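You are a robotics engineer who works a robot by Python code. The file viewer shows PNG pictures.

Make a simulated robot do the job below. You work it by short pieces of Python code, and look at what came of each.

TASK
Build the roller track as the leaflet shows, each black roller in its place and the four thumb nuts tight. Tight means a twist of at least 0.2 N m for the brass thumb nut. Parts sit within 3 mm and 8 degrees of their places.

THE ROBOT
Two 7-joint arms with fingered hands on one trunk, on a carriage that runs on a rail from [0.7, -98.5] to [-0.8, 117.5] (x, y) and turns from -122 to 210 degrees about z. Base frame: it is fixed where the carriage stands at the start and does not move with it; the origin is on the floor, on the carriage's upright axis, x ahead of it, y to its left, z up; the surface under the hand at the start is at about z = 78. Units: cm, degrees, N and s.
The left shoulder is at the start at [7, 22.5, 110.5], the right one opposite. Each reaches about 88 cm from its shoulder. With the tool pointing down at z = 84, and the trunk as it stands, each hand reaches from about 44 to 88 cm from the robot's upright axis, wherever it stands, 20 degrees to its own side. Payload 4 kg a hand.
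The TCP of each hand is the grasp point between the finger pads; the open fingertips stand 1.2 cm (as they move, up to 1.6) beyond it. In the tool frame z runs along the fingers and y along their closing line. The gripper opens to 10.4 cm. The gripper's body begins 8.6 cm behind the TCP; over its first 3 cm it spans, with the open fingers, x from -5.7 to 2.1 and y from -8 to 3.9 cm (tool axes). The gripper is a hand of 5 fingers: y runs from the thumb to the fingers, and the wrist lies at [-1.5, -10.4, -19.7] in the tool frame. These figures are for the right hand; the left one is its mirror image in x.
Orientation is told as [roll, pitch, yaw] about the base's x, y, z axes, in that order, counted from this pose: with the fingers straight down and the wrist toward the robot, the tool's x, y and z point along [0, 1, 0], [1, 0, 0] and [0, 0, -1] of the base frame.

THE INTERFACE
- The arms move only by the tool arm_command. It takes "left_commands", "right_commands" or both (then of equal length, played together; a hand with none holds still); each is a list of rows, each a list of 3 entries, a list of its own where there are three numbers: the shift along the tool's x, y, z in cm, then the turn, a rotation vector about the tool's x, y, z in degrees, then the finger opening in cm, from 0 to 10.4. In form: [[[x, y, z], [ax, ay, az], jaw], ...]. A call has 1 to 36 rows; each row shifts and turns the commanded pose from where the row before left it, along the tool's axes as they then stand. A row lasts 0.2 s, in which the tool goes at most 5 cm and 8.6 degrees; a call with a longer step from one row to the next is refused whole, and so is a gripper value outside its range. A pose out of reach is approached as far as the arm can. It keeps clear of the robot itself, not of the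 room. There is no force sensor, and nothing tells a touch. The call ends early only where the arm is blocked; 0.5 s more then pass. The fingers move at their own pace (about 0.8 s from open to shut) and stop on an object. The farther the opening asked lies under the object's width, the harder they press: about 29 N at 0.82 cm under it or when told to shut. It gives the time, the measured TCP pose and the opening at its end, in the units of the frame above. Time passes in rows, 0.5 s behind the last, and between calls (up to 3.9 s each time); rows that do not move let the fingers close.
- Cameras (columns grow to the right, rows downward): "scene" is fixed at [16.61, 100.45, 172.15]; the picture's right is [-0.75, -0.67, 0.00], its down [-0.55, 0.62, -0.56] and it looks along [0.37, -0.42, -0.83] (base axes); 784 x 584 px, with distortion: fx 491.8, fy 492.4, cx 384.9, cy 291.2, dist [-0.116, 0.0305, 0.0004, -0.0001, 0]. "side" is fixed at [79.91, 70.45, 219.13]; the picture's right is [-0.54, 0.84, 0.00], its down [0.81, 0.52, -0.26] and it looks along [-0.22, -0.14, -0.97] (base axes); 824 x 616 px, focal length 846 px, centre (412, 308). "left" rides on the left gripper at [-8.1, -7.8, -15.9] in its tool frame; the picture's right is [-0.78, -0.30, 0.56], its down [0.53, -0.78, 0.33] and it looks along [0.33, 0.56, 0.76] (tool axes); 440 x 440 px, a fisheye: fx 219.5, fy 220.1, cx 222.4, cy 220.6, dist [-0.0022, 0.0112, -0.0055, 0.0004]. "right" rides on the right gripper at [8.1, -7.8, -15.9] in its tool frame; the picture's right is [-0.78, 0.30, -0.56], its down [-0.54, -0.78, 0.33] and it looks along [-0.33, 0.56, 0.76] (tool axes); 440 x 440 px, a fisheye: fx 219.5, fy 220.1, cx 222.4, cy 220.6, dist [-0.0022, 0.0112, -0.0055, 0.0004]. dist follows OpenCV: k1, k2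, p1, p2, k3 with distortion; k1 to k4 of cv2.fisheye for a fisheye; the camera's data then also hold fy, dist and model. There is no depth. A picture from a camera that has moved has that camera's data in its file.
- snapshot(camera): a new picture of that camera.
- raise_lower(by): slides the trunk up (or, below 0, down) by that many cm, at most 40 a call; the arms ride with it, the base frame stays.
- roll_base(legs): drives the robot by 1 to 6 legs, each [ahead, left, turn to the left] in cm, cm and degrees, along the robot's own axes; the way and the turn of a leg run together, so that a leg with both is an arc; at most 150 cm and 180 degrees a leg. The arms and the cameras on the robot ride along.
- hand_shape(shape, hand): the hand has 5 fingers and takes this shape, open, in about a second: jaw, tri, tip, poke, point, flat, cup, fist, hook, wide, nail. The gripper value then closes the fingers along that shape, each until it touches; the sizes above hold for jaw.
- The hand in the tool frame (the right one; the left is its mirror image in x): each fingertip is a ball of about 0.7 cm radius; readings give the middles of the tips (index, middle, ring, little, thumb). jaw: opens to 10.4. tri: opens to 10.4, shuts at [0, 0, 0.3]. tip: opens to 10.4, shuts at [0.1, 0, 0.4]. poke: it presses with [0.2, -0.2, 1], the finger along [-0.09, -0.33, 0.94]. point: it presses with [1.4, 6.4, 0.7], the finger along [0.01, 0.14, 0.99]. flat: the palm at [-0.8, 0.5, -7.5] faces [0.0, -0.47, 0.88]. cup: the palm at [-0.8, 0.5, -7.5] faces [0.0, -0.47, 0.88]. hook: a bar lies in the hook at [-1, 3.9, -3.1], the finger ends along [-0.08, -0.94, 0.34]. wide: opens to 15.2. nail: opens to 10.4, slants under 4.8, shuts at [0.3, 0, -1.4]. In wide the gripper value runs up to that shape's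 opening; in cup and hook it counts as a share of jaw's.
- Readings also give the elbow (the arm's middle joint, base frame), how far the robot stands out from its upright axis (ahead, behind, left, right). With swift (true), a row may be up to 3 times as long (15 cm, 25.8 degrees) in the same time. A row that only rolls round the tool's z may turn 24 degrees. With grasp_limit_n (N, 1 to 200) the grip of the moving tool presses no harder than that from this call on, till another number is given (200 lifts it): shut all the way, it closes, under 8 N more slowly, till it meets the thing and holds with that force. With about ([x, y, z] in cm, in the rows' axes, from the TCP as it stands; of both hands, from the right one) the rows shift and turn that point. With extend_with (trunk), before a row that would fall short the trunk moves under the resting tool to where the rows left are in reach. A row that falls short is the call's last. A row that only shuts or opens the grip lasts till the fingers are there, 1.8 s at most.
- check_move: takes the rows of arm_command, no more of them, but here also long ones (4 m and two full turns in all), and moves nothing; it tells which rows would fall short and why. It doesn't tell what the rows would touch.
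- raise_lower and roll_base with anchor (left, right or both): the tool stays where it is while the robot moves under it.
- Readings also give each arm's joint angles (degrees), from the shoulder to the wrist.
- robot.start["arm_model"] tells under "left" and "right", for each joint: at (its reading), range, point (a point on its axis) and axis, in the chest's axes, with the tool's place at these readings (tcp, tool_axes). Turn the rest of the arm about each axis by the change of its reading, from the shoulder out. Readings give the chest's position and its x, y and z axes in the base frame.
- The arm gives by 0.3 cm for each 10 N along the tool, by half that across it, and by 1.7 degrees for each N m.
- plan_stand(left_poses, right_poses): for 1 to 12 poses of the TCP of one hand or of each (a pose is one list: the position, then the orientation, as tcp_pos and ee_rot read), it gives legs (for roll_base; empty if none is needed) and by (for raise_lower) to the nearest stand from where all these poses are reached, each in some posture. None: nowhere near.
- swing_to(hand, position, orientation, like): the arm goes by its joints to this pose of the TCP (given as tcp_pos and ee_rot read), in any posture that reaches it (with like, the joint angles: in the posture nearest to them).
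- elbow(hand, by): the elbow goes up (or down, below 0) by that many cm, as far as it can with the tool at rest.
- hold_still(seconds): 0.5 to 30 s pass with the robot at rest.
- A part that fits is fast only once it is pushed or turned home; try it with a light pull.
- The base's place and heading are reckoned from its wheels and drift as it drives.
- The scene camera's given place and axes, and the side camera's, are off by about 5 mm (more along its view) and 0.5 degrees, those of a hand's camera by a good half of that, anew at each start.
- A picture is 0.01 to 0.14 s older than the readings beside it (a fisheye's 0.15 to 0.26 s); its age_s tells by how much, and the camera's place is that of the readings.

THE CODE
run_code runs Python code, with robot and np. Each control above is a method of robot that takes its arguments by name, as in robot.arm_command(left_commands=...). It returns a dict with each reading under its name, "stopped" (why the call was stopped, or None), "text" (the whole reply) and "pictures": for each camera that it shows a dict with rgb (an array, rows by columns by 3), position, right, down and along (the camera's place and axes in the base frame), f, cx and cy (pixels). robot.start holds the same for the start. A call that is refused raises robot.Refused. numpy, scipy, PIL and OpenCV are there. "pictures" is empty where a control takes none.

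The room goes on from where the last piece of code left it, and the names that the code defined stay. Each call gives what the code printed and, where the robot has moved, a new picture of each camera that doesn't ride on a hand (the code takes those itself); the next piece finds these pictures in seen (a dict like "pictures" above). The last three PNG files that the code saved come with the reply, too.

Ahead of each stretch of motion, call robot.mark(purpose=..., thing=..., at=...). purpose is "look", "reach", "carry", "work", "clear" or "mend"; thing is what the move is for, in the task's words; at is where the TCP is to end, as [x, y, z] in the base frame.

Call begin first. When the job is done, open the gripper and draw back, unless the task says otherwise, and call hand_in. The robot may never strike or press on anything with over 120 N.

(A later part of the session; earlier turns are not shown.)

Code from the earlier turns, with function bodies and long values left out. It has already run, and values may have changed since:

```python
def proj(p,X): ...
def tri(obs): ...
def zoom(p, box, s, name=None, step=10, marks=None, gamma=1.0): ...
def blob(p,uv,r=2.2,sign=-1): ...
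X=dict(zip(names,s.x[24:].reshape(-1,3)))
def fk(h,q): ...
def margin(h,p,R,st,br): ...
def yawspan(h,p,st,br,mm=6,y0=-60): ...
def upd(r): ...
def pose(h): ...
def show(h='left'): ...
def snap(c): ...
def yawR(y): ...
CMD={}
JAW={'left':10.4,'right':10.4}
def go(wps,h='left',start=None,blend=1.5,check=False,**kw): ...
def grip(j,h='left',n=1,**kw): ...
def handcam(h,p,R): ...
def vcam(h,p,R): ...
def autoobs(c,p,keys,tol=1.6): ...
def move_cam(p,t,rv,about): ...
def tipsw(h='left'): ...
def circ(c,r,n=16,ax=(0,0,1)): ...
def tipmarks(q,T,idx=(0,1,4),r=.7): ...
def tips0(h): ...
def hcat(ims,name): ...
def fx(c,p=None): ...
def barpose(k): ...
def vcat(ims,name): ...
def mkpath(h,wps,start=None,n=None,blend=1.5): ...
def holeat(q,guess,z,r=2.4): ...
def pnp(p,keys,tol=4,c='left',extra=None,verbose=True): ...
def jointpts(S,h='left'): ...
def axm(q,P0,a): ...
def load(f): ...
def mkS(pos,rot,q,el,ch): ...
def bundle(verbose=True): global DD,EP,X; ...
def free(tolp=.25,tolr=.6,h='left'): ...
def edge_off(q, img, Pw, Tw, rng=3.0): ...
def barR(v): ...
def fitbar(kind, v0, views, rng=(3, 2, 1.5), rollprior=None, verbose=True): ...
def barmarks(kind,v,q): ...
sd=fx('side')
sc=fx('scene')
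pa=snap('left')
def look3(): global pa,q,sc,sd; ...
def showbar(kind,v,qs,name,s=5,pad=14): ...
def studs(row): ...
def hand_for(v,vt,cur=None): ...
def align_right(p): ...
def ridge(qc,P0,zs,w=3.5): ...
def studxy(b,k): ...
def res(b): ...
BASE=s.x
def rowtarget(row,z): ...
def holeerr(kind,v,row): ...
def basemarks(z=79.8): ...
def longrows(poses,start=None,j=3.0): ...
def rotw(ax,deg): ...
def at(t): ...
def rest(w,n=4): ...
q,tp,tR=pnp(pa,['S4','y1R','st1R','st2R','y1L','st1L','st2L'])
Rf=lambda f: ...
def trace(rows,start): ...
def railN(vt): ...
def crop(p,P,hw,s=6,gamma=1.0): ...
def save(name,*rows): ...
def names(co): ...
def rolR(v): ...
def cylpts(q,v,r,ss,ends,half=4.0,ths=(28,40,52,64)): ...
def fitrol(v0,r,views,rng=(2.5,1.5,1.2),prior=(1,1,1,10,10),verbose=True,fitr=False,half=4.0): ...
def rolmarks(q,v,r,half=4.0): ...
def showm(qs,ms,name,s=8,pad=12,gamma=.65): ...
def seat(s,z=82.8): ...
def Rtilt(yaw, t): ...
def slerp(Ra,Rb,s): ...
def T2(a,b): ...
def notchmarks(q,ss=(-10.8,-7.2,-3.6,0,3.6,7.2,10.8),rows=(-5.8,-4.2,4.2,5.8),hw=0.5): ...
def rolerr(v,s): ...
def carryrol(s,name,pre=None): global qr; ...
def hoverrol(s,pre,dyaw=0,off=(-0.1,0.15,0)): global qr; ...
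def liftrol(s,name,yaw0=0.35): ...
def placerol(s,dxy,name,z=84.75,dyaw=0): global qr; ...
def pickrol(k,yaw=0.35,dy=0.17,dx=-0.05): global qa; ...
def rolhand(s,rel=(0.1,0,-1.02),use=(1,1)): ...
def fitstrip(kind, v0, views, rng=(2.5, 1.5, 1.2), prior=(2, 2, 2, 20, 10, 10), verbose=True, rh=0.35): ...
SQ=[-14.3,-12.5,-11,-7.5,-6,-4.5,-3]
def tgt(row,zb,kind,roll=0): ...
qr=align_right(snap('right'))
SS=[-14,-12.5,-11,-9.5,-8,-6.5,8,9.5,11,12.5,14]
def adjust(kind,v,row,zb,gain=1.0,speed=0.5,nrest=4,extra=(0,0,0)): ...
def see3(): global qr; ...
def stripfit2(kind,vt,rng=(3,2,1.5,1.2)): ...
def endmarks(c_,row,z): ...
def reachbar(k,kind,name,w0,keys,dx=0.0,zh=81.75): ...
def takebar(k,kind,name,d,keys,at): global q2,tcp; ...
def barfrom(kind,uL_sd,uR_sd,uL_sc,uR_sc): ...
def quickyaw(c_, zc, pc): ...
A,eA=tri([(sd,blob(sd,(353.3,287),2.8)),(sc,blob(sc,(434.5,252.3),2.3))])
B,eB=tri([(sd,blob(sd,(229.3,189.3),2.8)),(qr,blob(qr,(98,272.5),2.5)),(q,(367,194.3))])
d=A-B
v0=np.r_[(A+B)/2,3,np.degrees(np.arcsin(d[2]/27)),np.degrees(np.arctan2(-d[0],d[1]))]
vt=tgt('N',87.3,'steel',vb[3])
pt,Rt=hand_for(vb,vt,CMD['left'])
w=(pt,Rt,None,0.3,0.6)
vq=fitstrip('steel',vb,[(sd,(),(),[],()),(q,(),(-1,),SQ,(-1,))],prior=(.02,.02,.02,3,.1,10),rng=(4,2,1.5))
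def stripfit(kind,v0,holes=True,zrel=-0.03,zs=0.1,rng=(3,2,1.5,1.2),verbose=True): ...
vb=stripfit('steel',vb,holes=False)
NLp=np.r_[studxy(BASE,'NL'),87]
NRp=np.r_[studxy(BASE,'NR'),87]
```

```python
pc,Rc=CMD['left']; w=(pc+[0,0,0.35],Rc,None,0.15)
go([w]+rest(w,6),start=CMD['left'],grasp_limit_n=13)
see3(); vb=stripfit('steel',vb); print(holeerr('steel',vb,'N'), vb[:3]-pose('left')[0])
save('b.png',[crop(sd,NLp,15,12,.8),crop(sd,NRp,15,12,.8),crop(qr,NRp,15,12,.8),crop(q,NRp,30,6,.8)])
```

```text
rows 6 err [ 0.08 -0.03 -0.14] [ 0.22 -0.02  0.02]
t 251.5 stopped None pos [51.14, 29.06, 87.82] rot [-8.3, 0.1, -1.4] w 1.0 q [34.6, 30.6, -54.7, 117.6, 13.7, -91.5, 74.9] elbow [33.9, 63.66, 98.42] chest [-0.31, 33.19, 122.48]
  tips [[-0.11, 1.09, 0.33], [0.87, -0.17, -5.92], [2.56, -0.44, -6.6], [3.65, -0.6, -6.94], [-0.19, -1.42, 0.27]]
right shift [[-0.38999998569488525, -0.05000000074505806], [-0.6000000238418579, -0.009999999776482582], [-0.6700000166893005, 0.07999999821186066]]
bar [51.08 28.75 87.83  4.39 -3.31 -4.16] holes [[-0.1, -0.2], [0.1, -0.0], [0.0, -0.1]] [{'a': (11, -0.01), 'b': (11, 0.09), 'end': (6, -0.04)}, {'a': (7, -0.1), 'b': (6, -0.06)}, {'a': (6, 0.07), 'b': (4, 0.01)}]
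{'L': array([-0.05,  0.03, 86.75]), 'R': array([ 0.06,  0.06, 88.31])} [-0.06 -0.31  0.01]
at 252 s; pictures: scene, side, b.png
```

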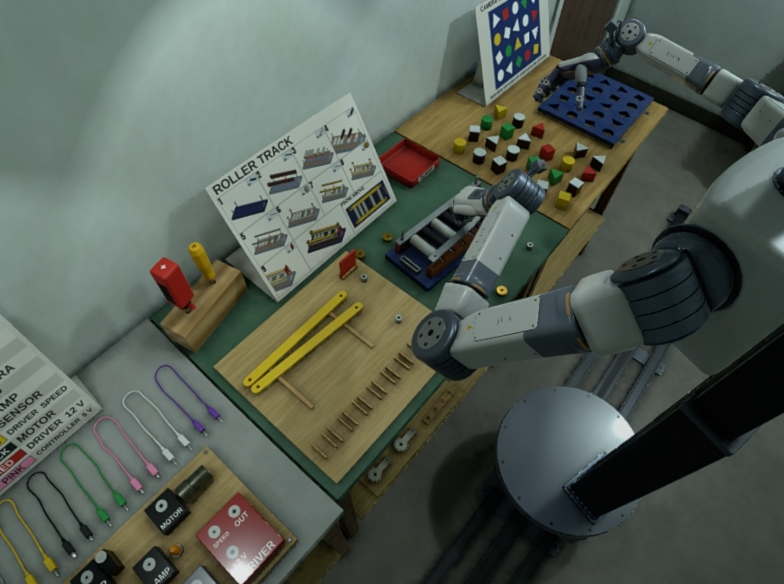

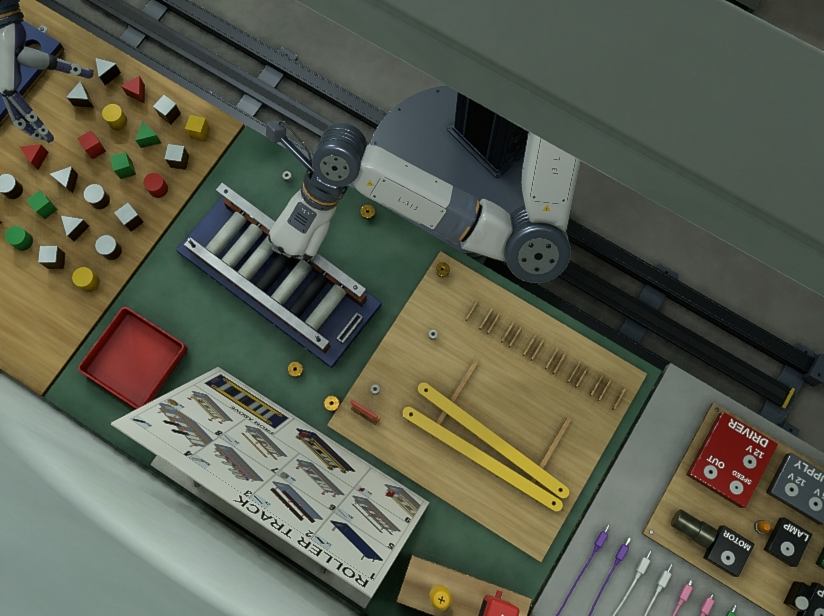

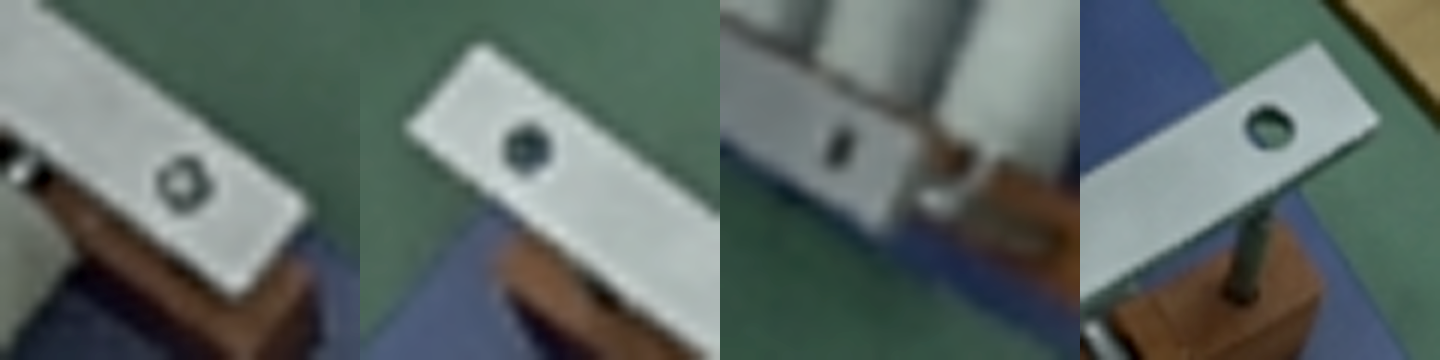

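```python
pc,Rc=CMD['left']; ax=barR(vb)[:,0]; w=(pc+[-0.0,-0.03,-0.6],rotw(ax,3.0)@Rc,None,0.2,0.8)
go([w]+rest(w,3),start=CMD['left'])
see3(); v0=np.array(vb); v0[4]=-1; vb=stripfit('steel',v0,holes=False); print(holeerr('steel',vb,'N'), vb[:3]-pose('left')[0])
save('b.png',[crop(sd,NLp,15,12,.8),crop(sd,NRp,15,12,.8),crop(qr,NRp,15,12,.8),crop(q,NRp,30,6,.8)])
```

```text
rows 7 err [ 0.03 -0.09 -0.09] [-0.18 -0.16 -0.05]
t 253.1 stopped None pos [51.09, 28.97, 87.27] rot [-5.7, -0.2, -1.7] w 0.91 q [35.3, 29.5, -56.3, 116.4, 12.2, -93.1, 74.1] elbow [33.94, 63.05, 98.12] chest [-0.32, 33.19, 122.48]
  tips [[-0.11, 1.09, 0.33], [0.87, -0.17, -5.92], [2.56, -0.44, -6.6], [3.65, -0.6, -6.94], [0.08, -1.39, 0.25]]
right shift [[-0.4099999964237213, -0.03999999910593033], [-0.6100000143051147, -0.029999999329447746], [-0.6800000071525574, 0.07999999821186066]]
bar [51.04 28.67 87.25  3.71 -0.76 -4.27] holes [] [{'a': (11, -0.08), 'b': (11, -0.04), 'end': (6, 0.0)}, {'a': (7, -0.04), 'b': (7, -0.02)}, {'a': (6, 0.09), 'b': (6, 0.18)}]
{'L': array([-0.06, -0.02, 86.77]), 'R': array([-0.  , -0.02, 87.13])} [-0.05 -0.3  -0.02]
at 253 s; pictures: scene, side, b.png
```

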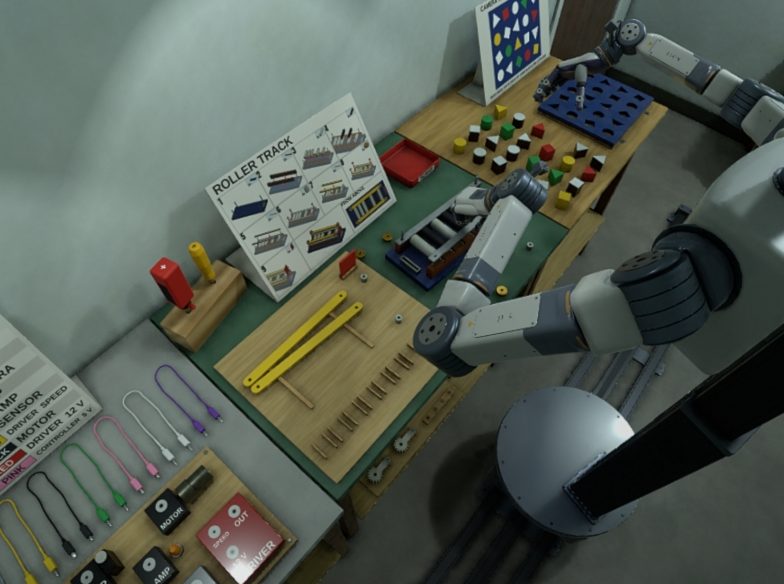

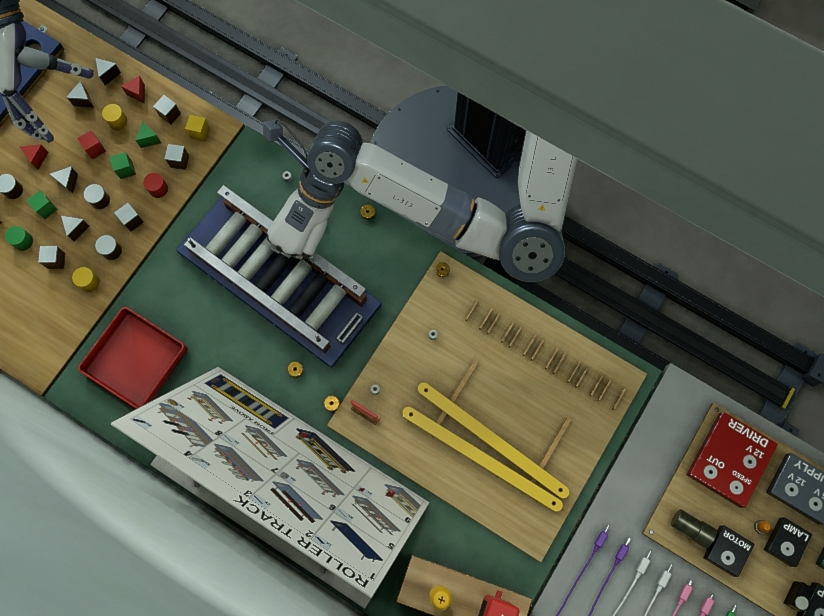

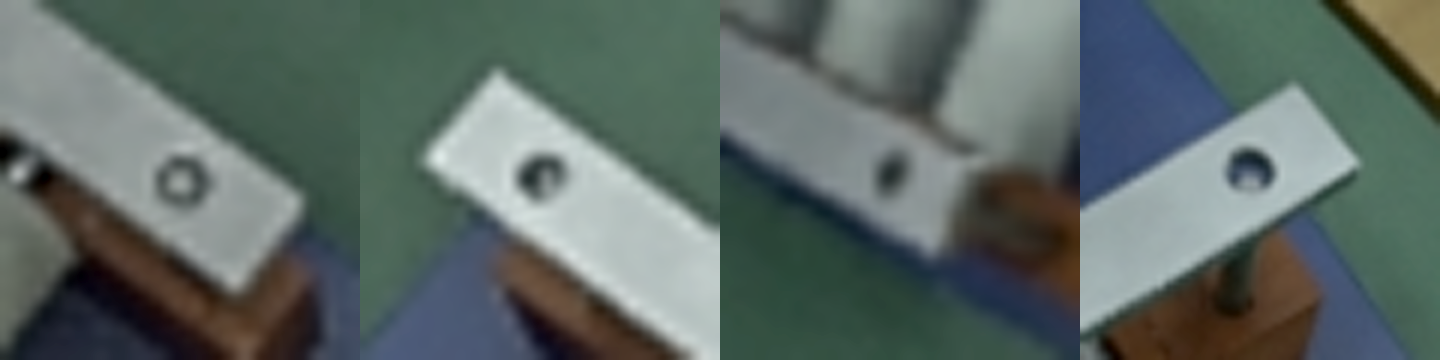

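```python
pc,Rc=CMD['left']; w=(pc+[0.02,0.01,-0.75],rotw(ax,0.6)@Rc,None,0.2,0.8)
go([w],start=CMD['left'])
see3(); v0=np.array(vb); v0[4]=0; vb=stripfit('steel',v0,holes=False); print(holeerr('steel',vb,'N'), vb[:3]-pose('left')[0])
save('b.png',[crop(sd,NLp,15,12,.8),crop(sd,NRp,15,12,.8),crop(qr,NRp,15,12,.8),crop(q,NRp,30,6,.8)])
```

```text
rows 6 err [-0.07 -0.2  -0.09] [-0.08 -0.34 -0.01]
t 254.5 stopped None pos [51.01, 28.87, 86.52] rot [-5.0, -0.4, -1.7] w 0.91 q [35.0, 29.3, -56.9, 115.5, 11.4, -92.7, 74.0] elbow [34.11, 62.98, 97.7] chest [-0.32, 33.19, 122.48]
  tips [[-0.11, 1.09, 0.33], [0.87, -0.17, -5.92], [2.56, -0.44, -6.6], [3.65, -0.6, -6.94], [0.08, -1.39, 0.25]]
right shift [[-0.3499999940395355, -0.05000000074505806], [-0.5699999928474426, -0.07000000029802322], [-0.6700000166893005, 0.05999999865889549]]
bar [51.05 28.68 86.49  2.76  1.24 -4.44] holes [] [{'a': (11, -0.03), 'b': (11, -0.03), 'end': (6, -0.03)}, {'a': (7, -0.01), 'b': (7, -0.07)}, {'a': (6, 0.11), 'b': (6, 0.07)}]
{'L': array([ 0.  ,  0.  , 86.48]), 'R': array([-0.02,  0.01, 85.9 ])} [ 0.04 -0.19 -0.03]
at 255 s; pictures: scene, side, b.png
```

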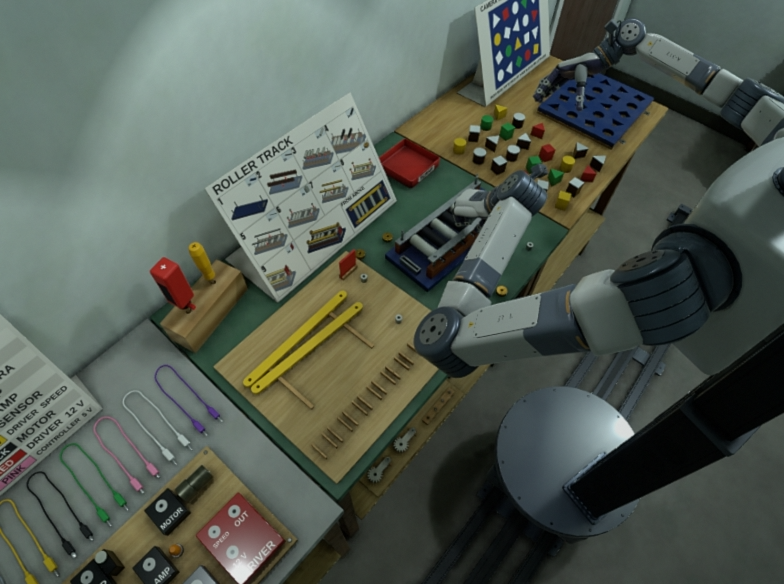

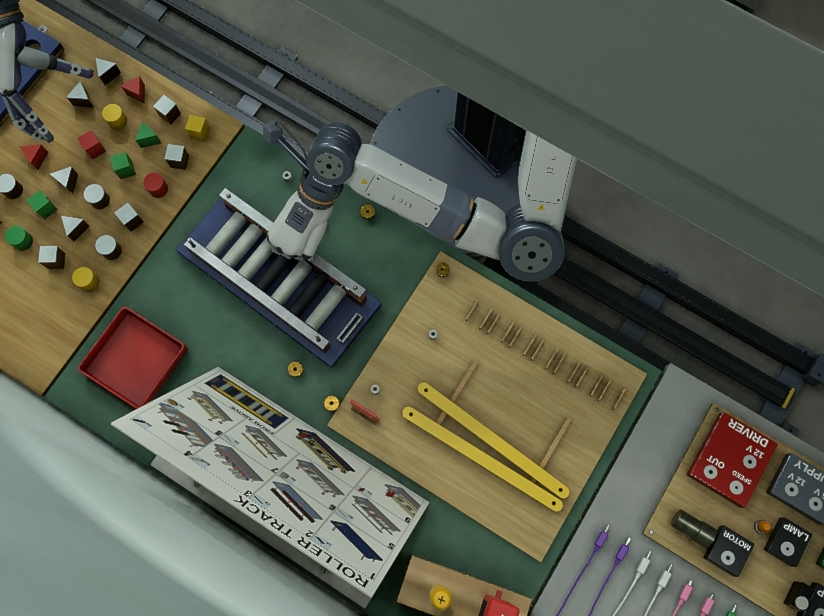

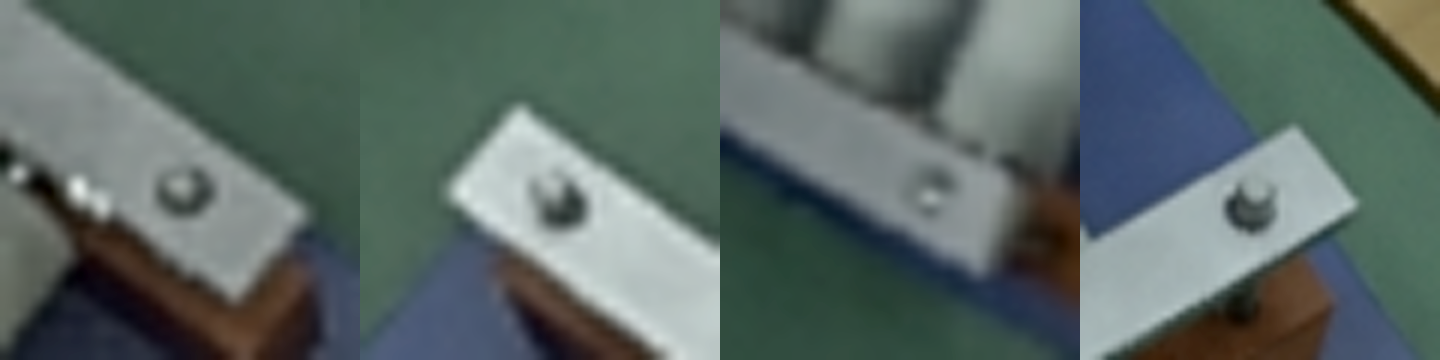

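```python
pc,Rc=CMD['left']; Ra=rotw([0,0,1],0.2)@Rc; pa_=pc+[-0.04,0,0]
go([(pa_,Ra,None,0.04),(pa_+[0,0,-0.35],rotw(ax,-1.6)@Ra,None,0.1,0.6)],start=CMD['left'],blend=1.0)
see3(); v0=np.array(vb); v0[4]=0.5; vb=stripfit('steel',v0,holes=False); print(holeerr('steel',vb,'N'), vb[:3]-pose('left')[0])
save('b.png',[crop(sd,NLp,15,12,.8),crop(sd,NRp,15,12,.8),crop(qr,NRp,15,12,.8),crop(q,NRp,30,6,.8)])
```

```text
rows 6 err [ 0.04 -0.08 -0.07] [-0.18 -0.02 -0.13]
t 256.0 stopped None pos [51.08, 28.99, 86.19] rot [-6.7, 0.0, -1.5] w 0.9 q [34.6, 30.1, -57.0, 115.7, 11.9, -90.8, 75.4] elbow [33.92, 63.49, 98.35] chest [-0.32, 33.2, 122.5]
  tips [[-0.11, 1.09, 0.33], [0.87, -0.17, -5.92], [2.56, -0.44, -6.6], [3.65, -0.6, -6.94], [0.08, -1.39, 0.25]]
right shift [[-0.3499999940395355, -0.05999999865889549], [-0.5899999737739563, -0.05999999865889549], [-0.6499999761581421, 0.05000000074505806]]
bar [51.   28.65 86.16  1.99  1.87 -4.53] holes [] [{'a': (11, 0.01), 'b': (11, -0.06), 'end': (6, -0.01)}, {'a': (7, 0.14), 'b': (7, -0.11)}, {'a': (6, 0.02), 'b': (6, 0.03)}]
{'L': array([-0.03, -0.04, 86.3 ]), 'R': array([-0.1 , -0.02, 85.41])} [-0.08 -0.34 -0.03]
at 256 s; pictures: scene, side, b.png
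```

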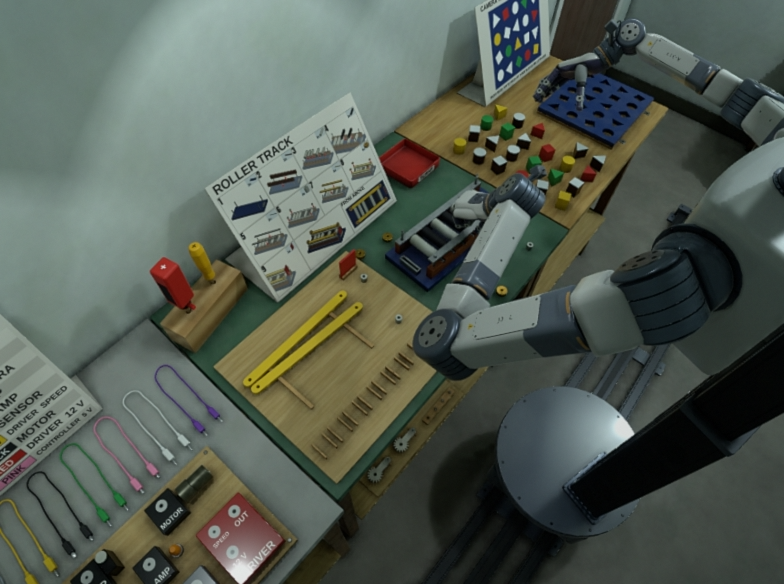

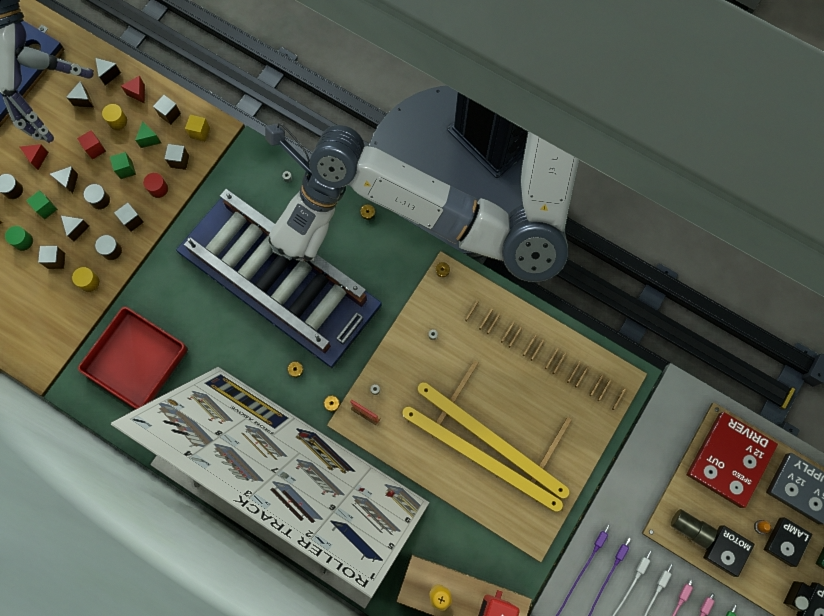

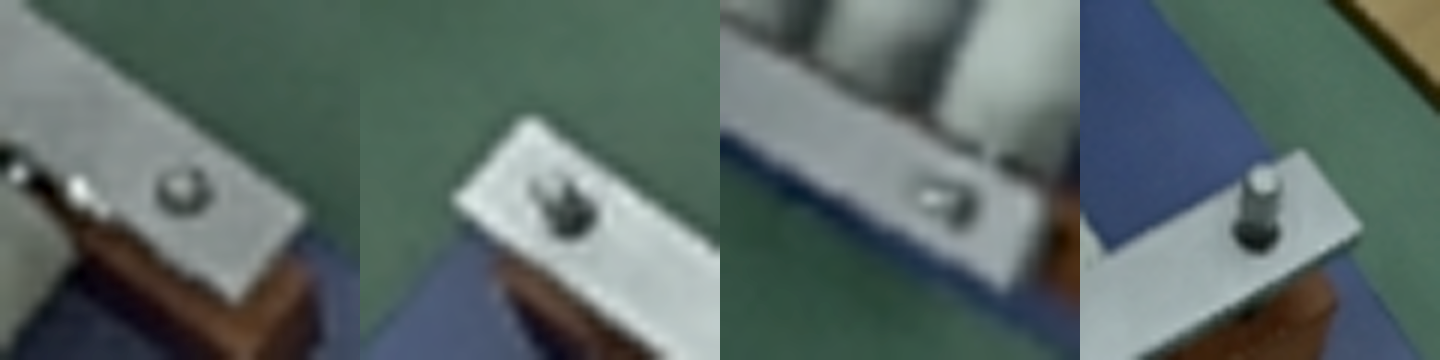

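```python
pc,Rc=CMD['left']; pa_=pc+[0.01,0.15,0]
go([(pa_,Rc,None,0.08),(pa_+[0.09,0,-0.08],rotw(ax,-0.6)@Rc,None,0.05),(pa_+[-0.07,0,-0.25],rotw(ax,-1.6)@Rc,None,0.05)],start=CMD['left'],blend=1.0)
see3(); v0=np.array(vb); v0[4]=1.5; vb=stripfit('steel',v0,holes=False); print(holeerr('steel',vb,'N'), vb[:3]-pose('left')[0])
save('b.png',[crop(sd,NLp,15,12,.8),crop(sc,NLp,15,12,.6),crop(sd,NRp,15,12,.8),crop(q,NRp,30,6,.8)])
```

```text
rows 11 err [ 0.16 -0.2  -0.12] [ 0.31 -0.12 -0.05]
t 258.3 stopped None pos [51.14, 29.02, 85.89] rot [-7.8, 0.0, -1.3] w 0.92 q [33.7, 30.7, -56.5, 115.8, 12.0, -89.4, 75.9] elbow [33.6, 63.83, 98.07] chest [-0.3, 33.15, 122.5]
  tips [[-0.18, 1.21, 0.48], [0.87, -0.17, -5.92], [2.56, -0.44, -6.6], [3.65, -0.6, -6.94], [0.08, -1.39, 0.25]]
right shift [[-0.5600000023841858, 0.019999999552965164], [-0.7200000286102295, -0.0], [-0.8399999737739563, 0.07000000029802322]]
bar [51.02 28.7  85.87  1.67  0.91 -4.52] holes [] [{'a': (11, -0.03), 'b': (11, -0.03), 'end': (6, -0.02)}, {'a': (7, -0.03), 'b': (7, -0.11)}, {'a': (6, 0.07), 'b': (6, 0.11)}]
{'L': array([-0.  ,  0.02, 85.79]), 'R': array([-0.07,  0.02, 85.36])} [-0.12 -0.32 -0.02]
at 258 s; pictures: scene, side, b.png
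```

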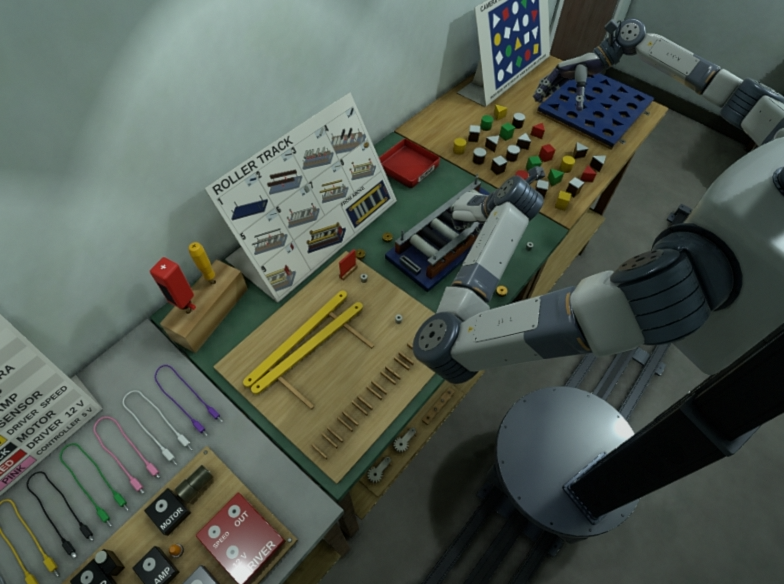

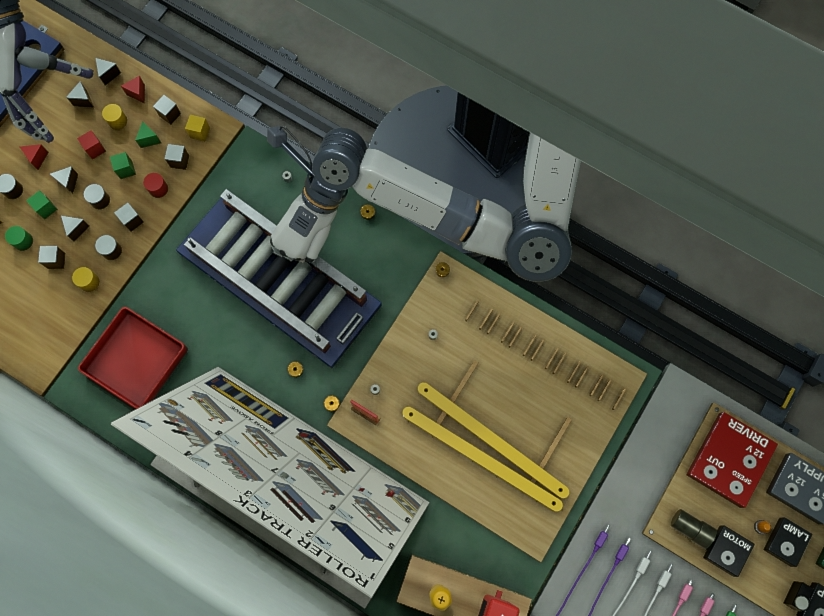

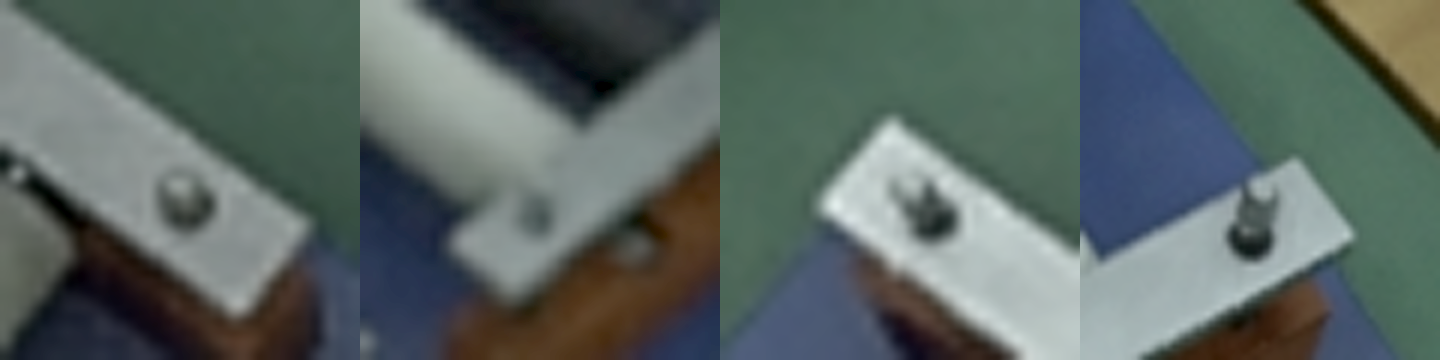

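```python
pc,Rc=CMD['left']
go([(pc+[-0.05,0,-0.1],rotw(ax,-0.4)@Rc,None,0.05),(pc+[0.07,0,-0.33],rotw(ax,-1.2)@Rc,None,0.06)],start=CMD['left'],blend=1.0)
see3(); v0=np.array(vb); v0[4]=0.5; vb=stripfit('steel',v0,holes=False); print(holeerr('steel',vb,'N'), vb[:3]-pose('left')[0])
save('b.png',[crop(sd,NLp,15,12,.8),crop(sc,NLp,15,12,.6),crop(sd,NRp,15,12,.8),crop(q,NRp,30,6,.8)])
```

```text
rows 8 err [-0.11 -0.19  0.05] [ 0.31  0.12 -0.04]
t 260.0 stopped None pos [50.94, 29.03, 85.73] rot [-9.0, 0.3, -1.2] w 0.92 q [32.9, 31.3, -55.9, 115.9, 12.3, -87.7, 76.3] elbow [33.08, 64.38, 97.86] chest [-0.32, 33.15, 122.5]
  tips [[-0.18, 1.21, 0.48], [0.87, -0.17, -5.92], [2.56, -0.44, -6.6], [3.65, -0.6, -6.94], [0.07, -1.33, 0.3]]
right shift [[-0.5400000214576721, 0.07000000029802322], [-0.6800000071525574, -0.05000000074505806], [-0.7900000214576721, 0.009999999776482582]]
bar [51.04 28.71 85.68  2.    0.03 -4.5 ] holes [] [{'a': (11, -0.01), 'b': (11, -0.06), 'end': (6, -0.01)}, {'a': (7, -0.06), 'b': (7, 0.0)}, {'a': (6, 0.04), 'b': (6, 0.17)}]
{'L': array([ 0.  ,  0.02, 85.38]), 'R': array([-0.05,  0.03, 85.37])} [ 0.1  -0.32 -0.05]
at 260 s; pictures: scene, side, b.png
```

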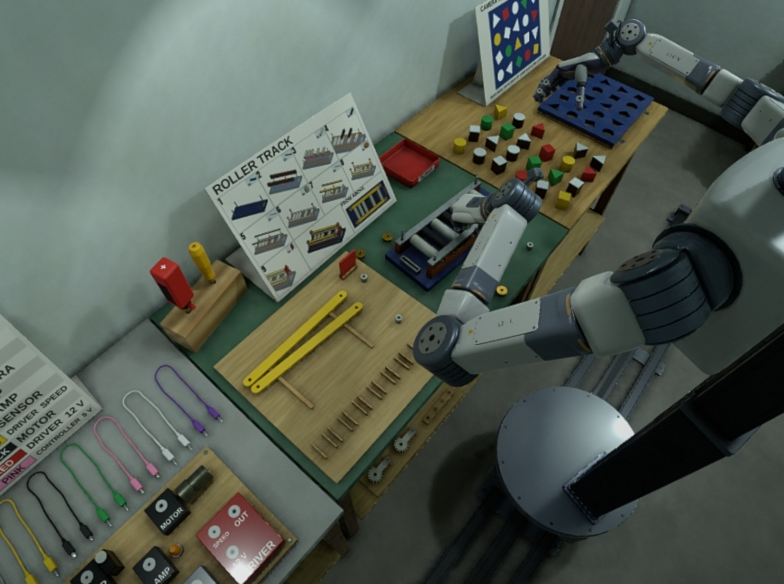

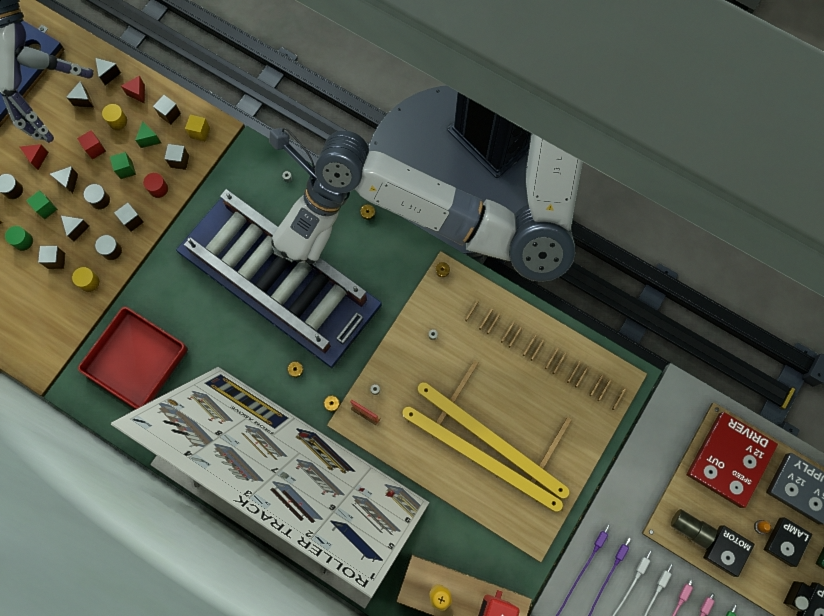

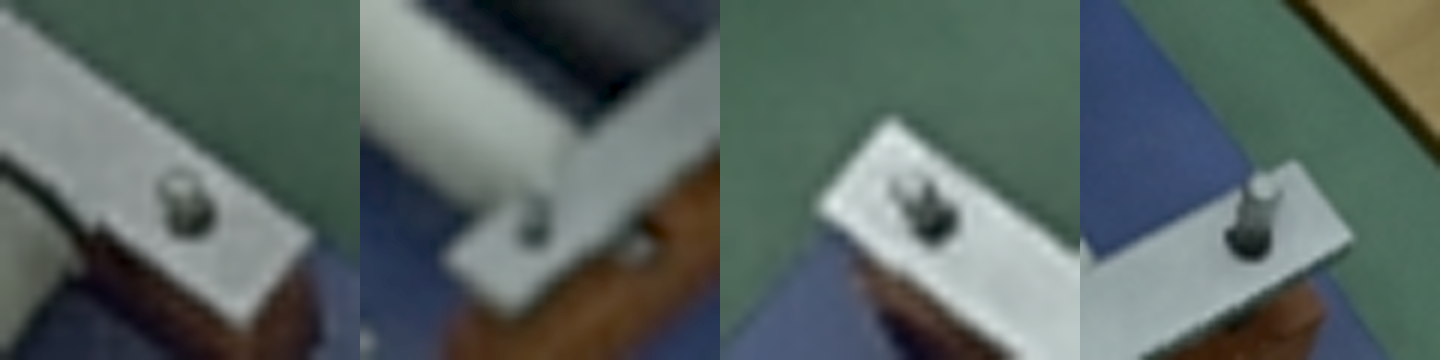

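```python
robot.mark(purpose='clear',thing='steel strip',at=[51,29,88])
pc,Rc=CMD['left']; w=(pc+[0,-0.1,0],Rc,2.6,0.1)
go([w]+rest(w,5),start=CMD['left'])
see3(); vb=stripfit2('steel',tgt('N',83.6,'steel',2)); print(holeerr('steel',vb,'N'))
save('a.png',[crop(q,[43.24,28.44,79],25,10,.8),crop(q,[39.68,18.79,79],25,10,.8),crop(q,NRp-[0,0,2],25,10,.8)])
print({k:np.round(v_,2).tolist() for k,v_ in X.items()})
```

```text
rows 5 err [ 0.16 -0.02 -0.08] [ 0.01 -0.28 -0.04]
t 261.8 stopped None pos [51.21, 29.1, 85.6] rot [-9.3, -0.1, -1.2] w 2.88 q [32.6, 31.4, -55.9, 115.9, 11.9, -87.3, 76.5] elbow [33.06, 64.09, 98.37] chest [-0.33, 33.2, 122.5]
  tips [[-0.01, 2.08, 0.4], [0.85, -0.37, -4.69], [2.47, -0.67, -5.57], [3.65, -0.86, -6.19], [0.03, -2.11, 0.29]]
right shift [[-0.3499999940395355, -0.009999999776482582], [-0.5899999737739563, -0.05999999865889549], [-0.6700000166893005, 0.05999999865889549]]
bar [51.05 28.64 83.95  1.91  0.31 -4.38] holes [] [{'a': (11, -0.07), 'b': (11, 0.05), 'end': (6, -0.01)}, {'a': (6, 0.06), 'b': (6, -0.16)}, {'a': (5, -0.05), 'b': (5, 0.03)}]
{'L': array([-0.01, -0.05, 83.72]), 'R': array([-0.01, -0.05, 83.57])}
{'N1': [37.59, 34.58, 79.21], 'N2': [39.68, 51.47, 79.82], 'N3': [67.76, 39.86, 79.21], 'N4': [69.26, 48.28, 79.22], 'S1': [39.68, 18.79, 79.66], 'S2': [43.24, 28.44, 79.66], 'S3': [50.35, 56.29, 80.14], 'S4': [63.49, 53.18, 80.14], 'bFL': [72.35, 90.56, 78.56], 'bNL': [36.47, 90.29, 78.56], 'bNR': [36.66, 49.25, 78.56], 'cFL': [64.18, 44.88, 79.78], 'cFR': [61.65, 10.7, 79.78], 'cNL': [50.46, 45.9, 79.78], 'cNR': [47.82, 11.71, 79.78], 'fFL': [62.01, 41.36, 79.93], 'fFR': [59.99, 14.5, 79.93], 'fNL': [52.09, 42.1, 79.93], 'fNR': [50.02, 15.21, 79.93], 'r1L': [66.67, 87.5, 81.91], 'r1R': [66.84, 60.5, 81.91], 'r2L': [70.47, 87.53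, 81.91], 'r2R': [70.64, 60.53, 81.91], 'st1L': [51.45, 87.39, 79.72], 'st1R': [51.62, 60.39, 79.72], 'st2L': [55.25, 87.41, 79.72], 'st2R': [55.42, 60.41, 79.73], 'tFL': [62.01, 41.36, 86.87], 'tFR': [60.0, 14.5, 86.87], 'tNL': [52.09, 42.1, 86.88], 'tNR': [50.02, 15.21, 86.88], 'y1L': [59.05, 87.45, 80.0], 'y1R': [59.23, 60.45, 79.99], 'y2L': [62.85, 87.47, 79.99], 'y2R': [63.02, 60.48, 79.99]}
at 262 s; pictures: scene, side, a.png
```

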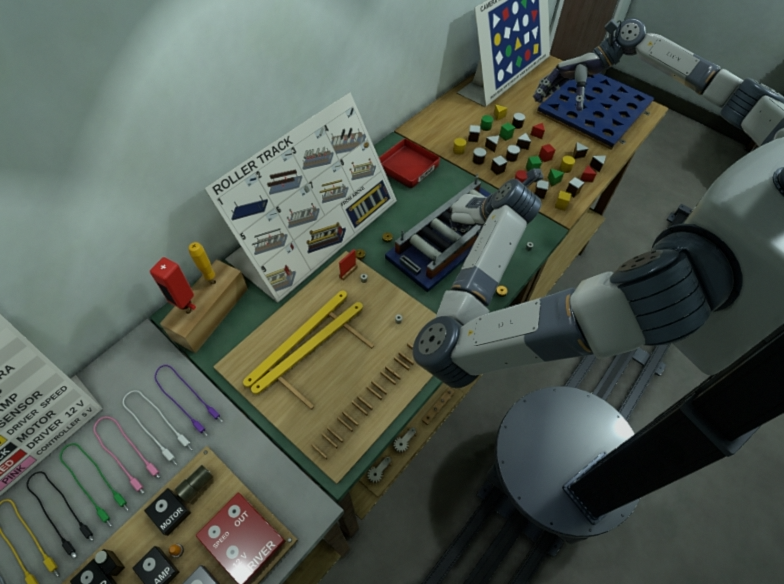

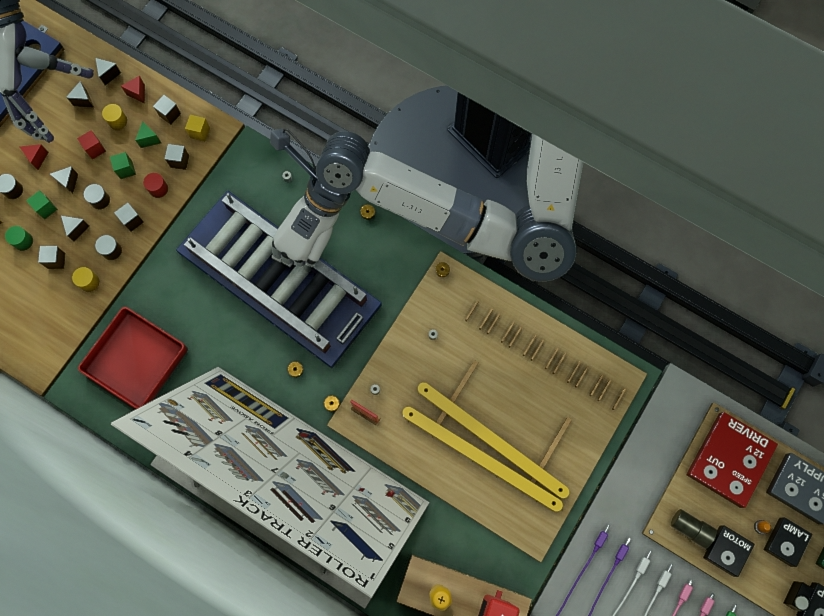

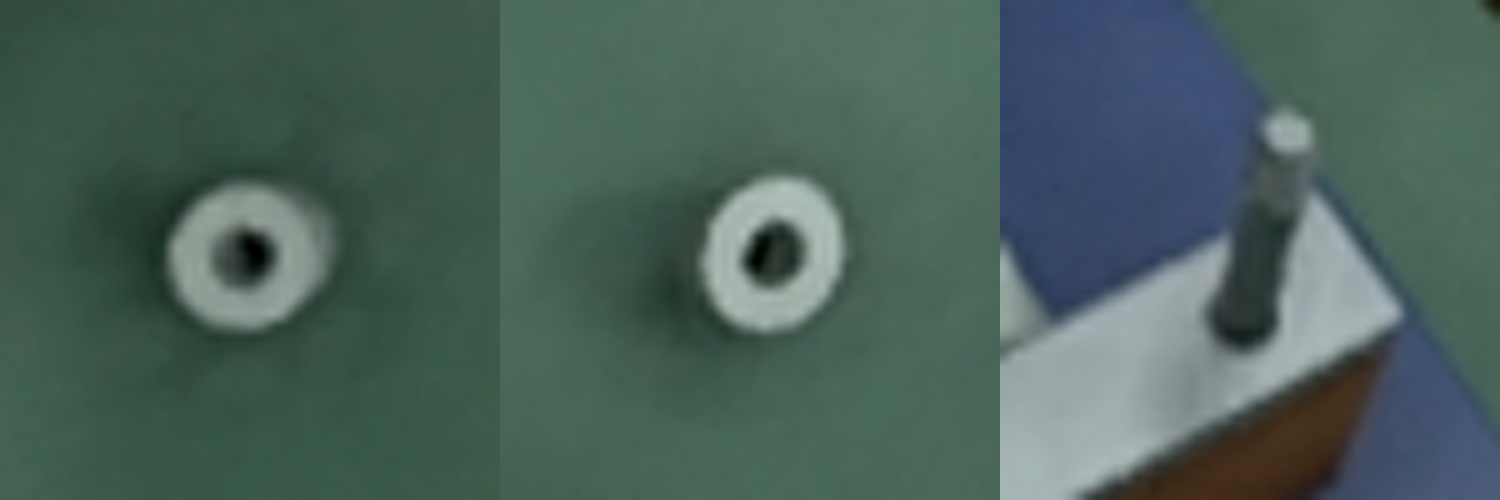

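```python
Rb=yawR(BASE[2]); S=X['S2']; robot.mark(purpose='reach',thing='spacer',at=[43.1,28.45,79.55])
pc,Rc=CMD['left']
print(robot.check_move(left_commands=longrows([([47,29,88.5],Rb),([43.1,28.5,87.2],Rb),([43.1,28.5,79.5],Rb),([43.1,28.5,89],Rb),([60,14.5,89],Rb),([60,14.5,85],Rb),([60,14.5,89],Rb),([39.6,18.8,89],Rb),([39.6,18.8,79.5],Rb)]))['text'])
go([(pc+[-0.3,0,2.2],Rc,None,1.8),([45.5,28.7,88.2],Rb,None,3),([43.2,28.6,87.3],Rb,None,2.5)],start=CMD['left'])
upd(robot.hand_shape(shape='tri',hand='left')); JAW['left']=10.4
w=([S[0]-0.12,S[1]+0.12,81.7],Rb,2.8,1.3)
go([w]+rest(w,5),start=CMD['left'])
look3(); q2,tcp,Rm=pnp(pa,['S1','S2','tNR','tFR']); print(Rm.T@(S-tcp))
zoom(q2,(130,130,440,400),4,'b.png',step=50,gamma=.8,marks=np.vstack([proj(q2,np.array([X[k] for k in ('S1','S2','tNR','tFR')])),proj(q,tipsw()[[0,1,4]])]))
```

```text
every row is in reach
left fingertips at the last pose, as now bent (base frame): [[41.5, 18.6, 79.2], [39.1, 19.7, 84.3], [39.0, 21.3, 85.2], [38.9, 22.5, 85.8], [37.4, 18.9, 79.3]]
rows 6 err [-0.04  0.07  0.04] [-0.01 -0.1  -0.02]
t 263.5 stopped None pos [43.16, 28.67, 87.34] rot [0.0, -0.1, -4.4] w 2.88 q [33.8, 26.3, -64.4, 125.5, 6.1, -106.1, 76.4] elbow [33.24, 61.28, 97.24] chest [-0.33, 33.19, 122.49]
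  tips [[-0.01, 2.08, 0.4], [0.85, -0.37, -4.69], [2.47, -0.67, -5.57], [3.65, -0.86, -6.19], [0.03, -2.11, 0.29]]
rows 8 err [ 0.17 -0.07  0.02] [ 0.09 -0.11 -0.02]
t 266.2 stopped None pos [43.29, 28.49, 81.72] rot [0.1, -0.1, -4.4] w 2.75 q [30.0, 27.5, -68.1, 119.3, 1.5, -97.4, 79.1] elbow [31.63, 62.24, 95.75] chest [-0.25, 33.03, 122.58]
  tips [[-0.89, 2.08, 0.34], [0.9, 2.12, 0.3], [2.5, -0.69, -5.52], [3.64, -0.91, -6.2], [-0.04, -2.17, 0.26]]
pnp ['S1', 'S2'] d [-0.01 -0.03  0.15  0.   -0.   -0.02] res [0.1 0.1] tcp [43.28 28.46 81.87]
[-0.03 -0.04  2.22]
at 266 s; pictures: scene, side, b.png
```

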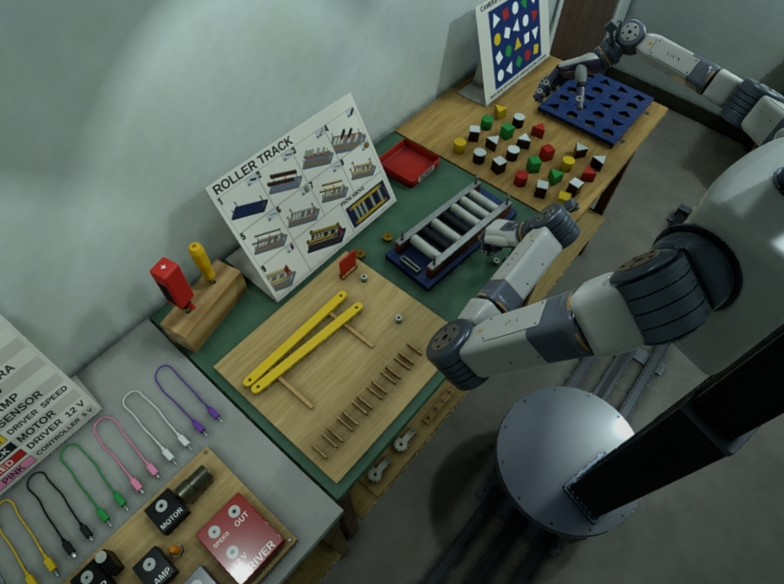

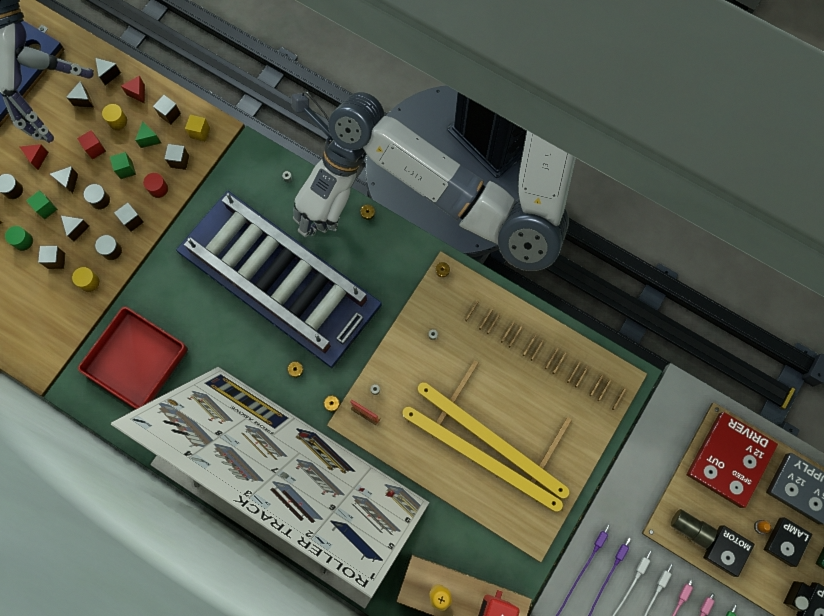

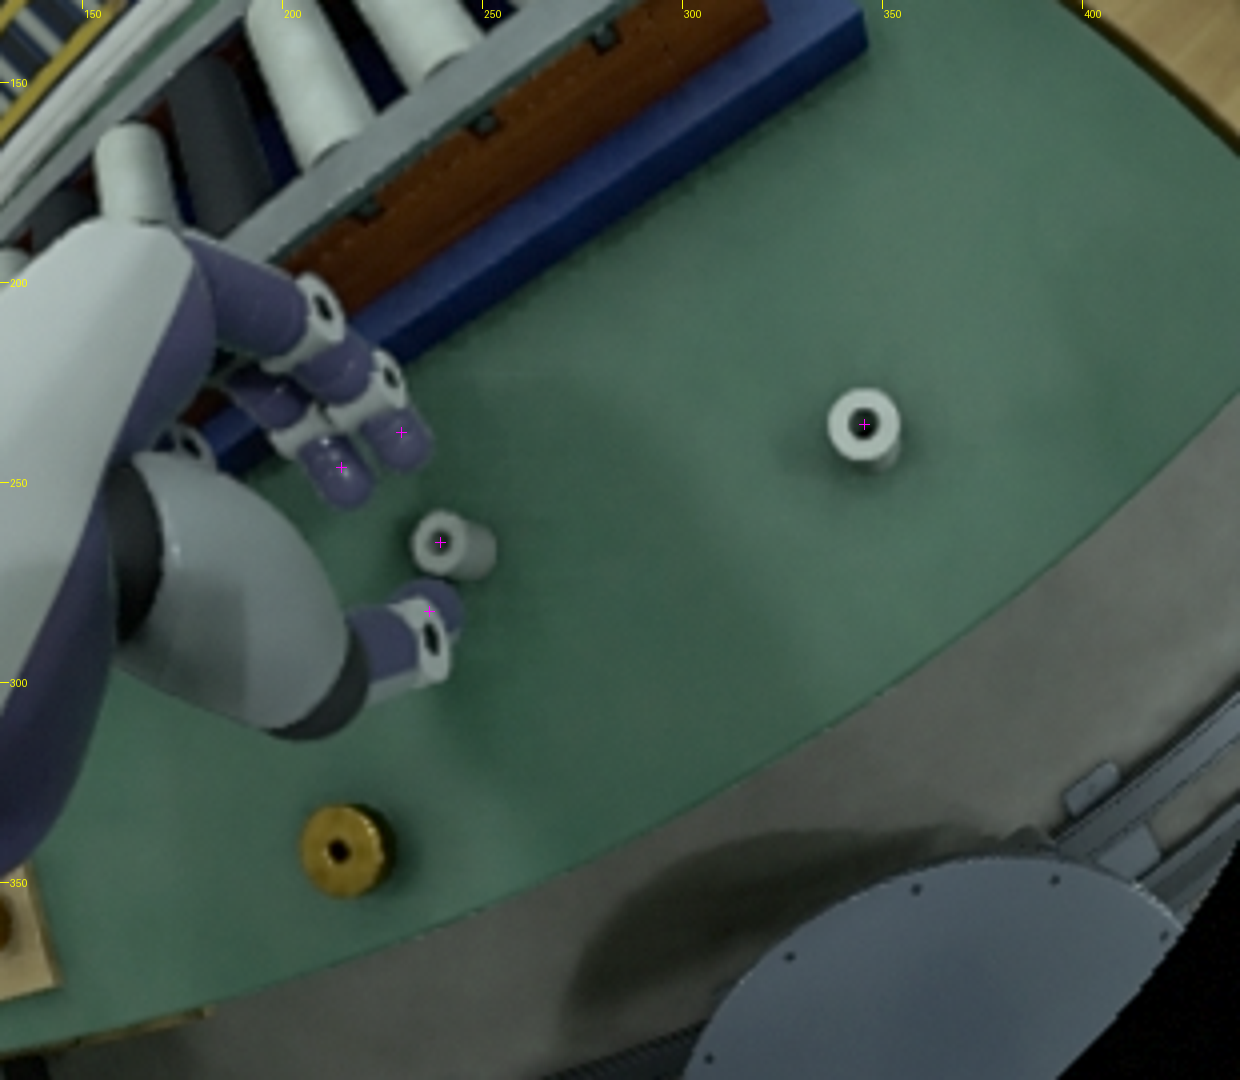

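```python
pc,Rc=CMD['left']; p2_=pc+[-0.14,0,-2.22]
go([(pc+[-0.14,0,-0.7],Rc,None,0.7),(p2_,Rc,None,0.6)],start=CMD['left'])
grip(0,n=2,grasp_limit_n=6)
look3(); qa=q; q2,tcp,Rm=pnp(pa,['S1','N1']); print(Rm.T@(S-tcp))
robot.mark(purpose='carry',thing='spacer',at=[59.9,14.5,85.4])
go([(p2_+[0,0,0.4],Rc,None,0.3),(p2_+[0,0,2.2],Rc,None,0.9)],start=CMD['left'])
look3()
hcat([zoom(c_,(195,220,265,300),11,step=10,gamma=.7) for c_ in (qa,q)],'b.png')
```

```text
rows 6 err [-0.02  0.02 -0.05] [ 0.09 -0.11 -0.02]
t 267.7 stopped None pos [42.96, 28.58, 79.43] rot [0.1, -0.1, -4.4] w 2.74 q [28.3, 27.4, -69.1, 116.6, -0.4, -94.2, 79.9] elbow [30.63, 62.68, 95.45] chest [-0.25, 33.02, 122.58]
  tips [[-0.89, 2.08, 0.34], [0.9, 2.12, 0.3], [2.5, -0.69, -5.52], [3.64, -0.91, -6.2], [-0.04, -2.17, 0.26]]
t 269.2 stopped None pos [42.97, 28.58, 79.45] rot [0.0, -0.1, -4.4] w 0.67 q [28.3, 27.4, -69.1, 116.6, -0.4, -94.2, 79.9] elbow [30.63, 62.68, 95.45] chest [-0.26, 33.02, 122.57]
  tips [[-0.91, 0.91, 0.36], [0.82, 1.11, 0.46], [2.63, -0.7, -5.79], [3.68, -0.8, -6.47], [-0.02, -1.13, 0.28]]
pnp ['S1', 'N1'] d [ 0.03 -0.1  -0.02 -0.02 -0.    0.04] res [0.03 0.03] tcp [43.   28.48 79.43]
[-0.02  0.24 -0.22]
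rows 5 err [ 0.03 -0.02 -0.09] [ 0.09 -0.11 -0.02]
t 270.5 stopped None pos [43.01, 28.54, 81.59] rot [0.1, -0.1, -4.4] w 0.39 q [29.3, 27.3, -67.7, 119.3, 1.0, -97.4, 78.7] elbow [31.47, 62.38, 95.55] chest [-0.26, 33.02, 122.58]
  tips [[-0.95, 0.75, 0.38], [0.92, 1.03, 0.48], [2.56, -0.52, -6.57], [3.77, -0.59, -7.08], [-0.08, -1.28, 0.3]]
at 271 s; pictures: scene, side, b.png
```

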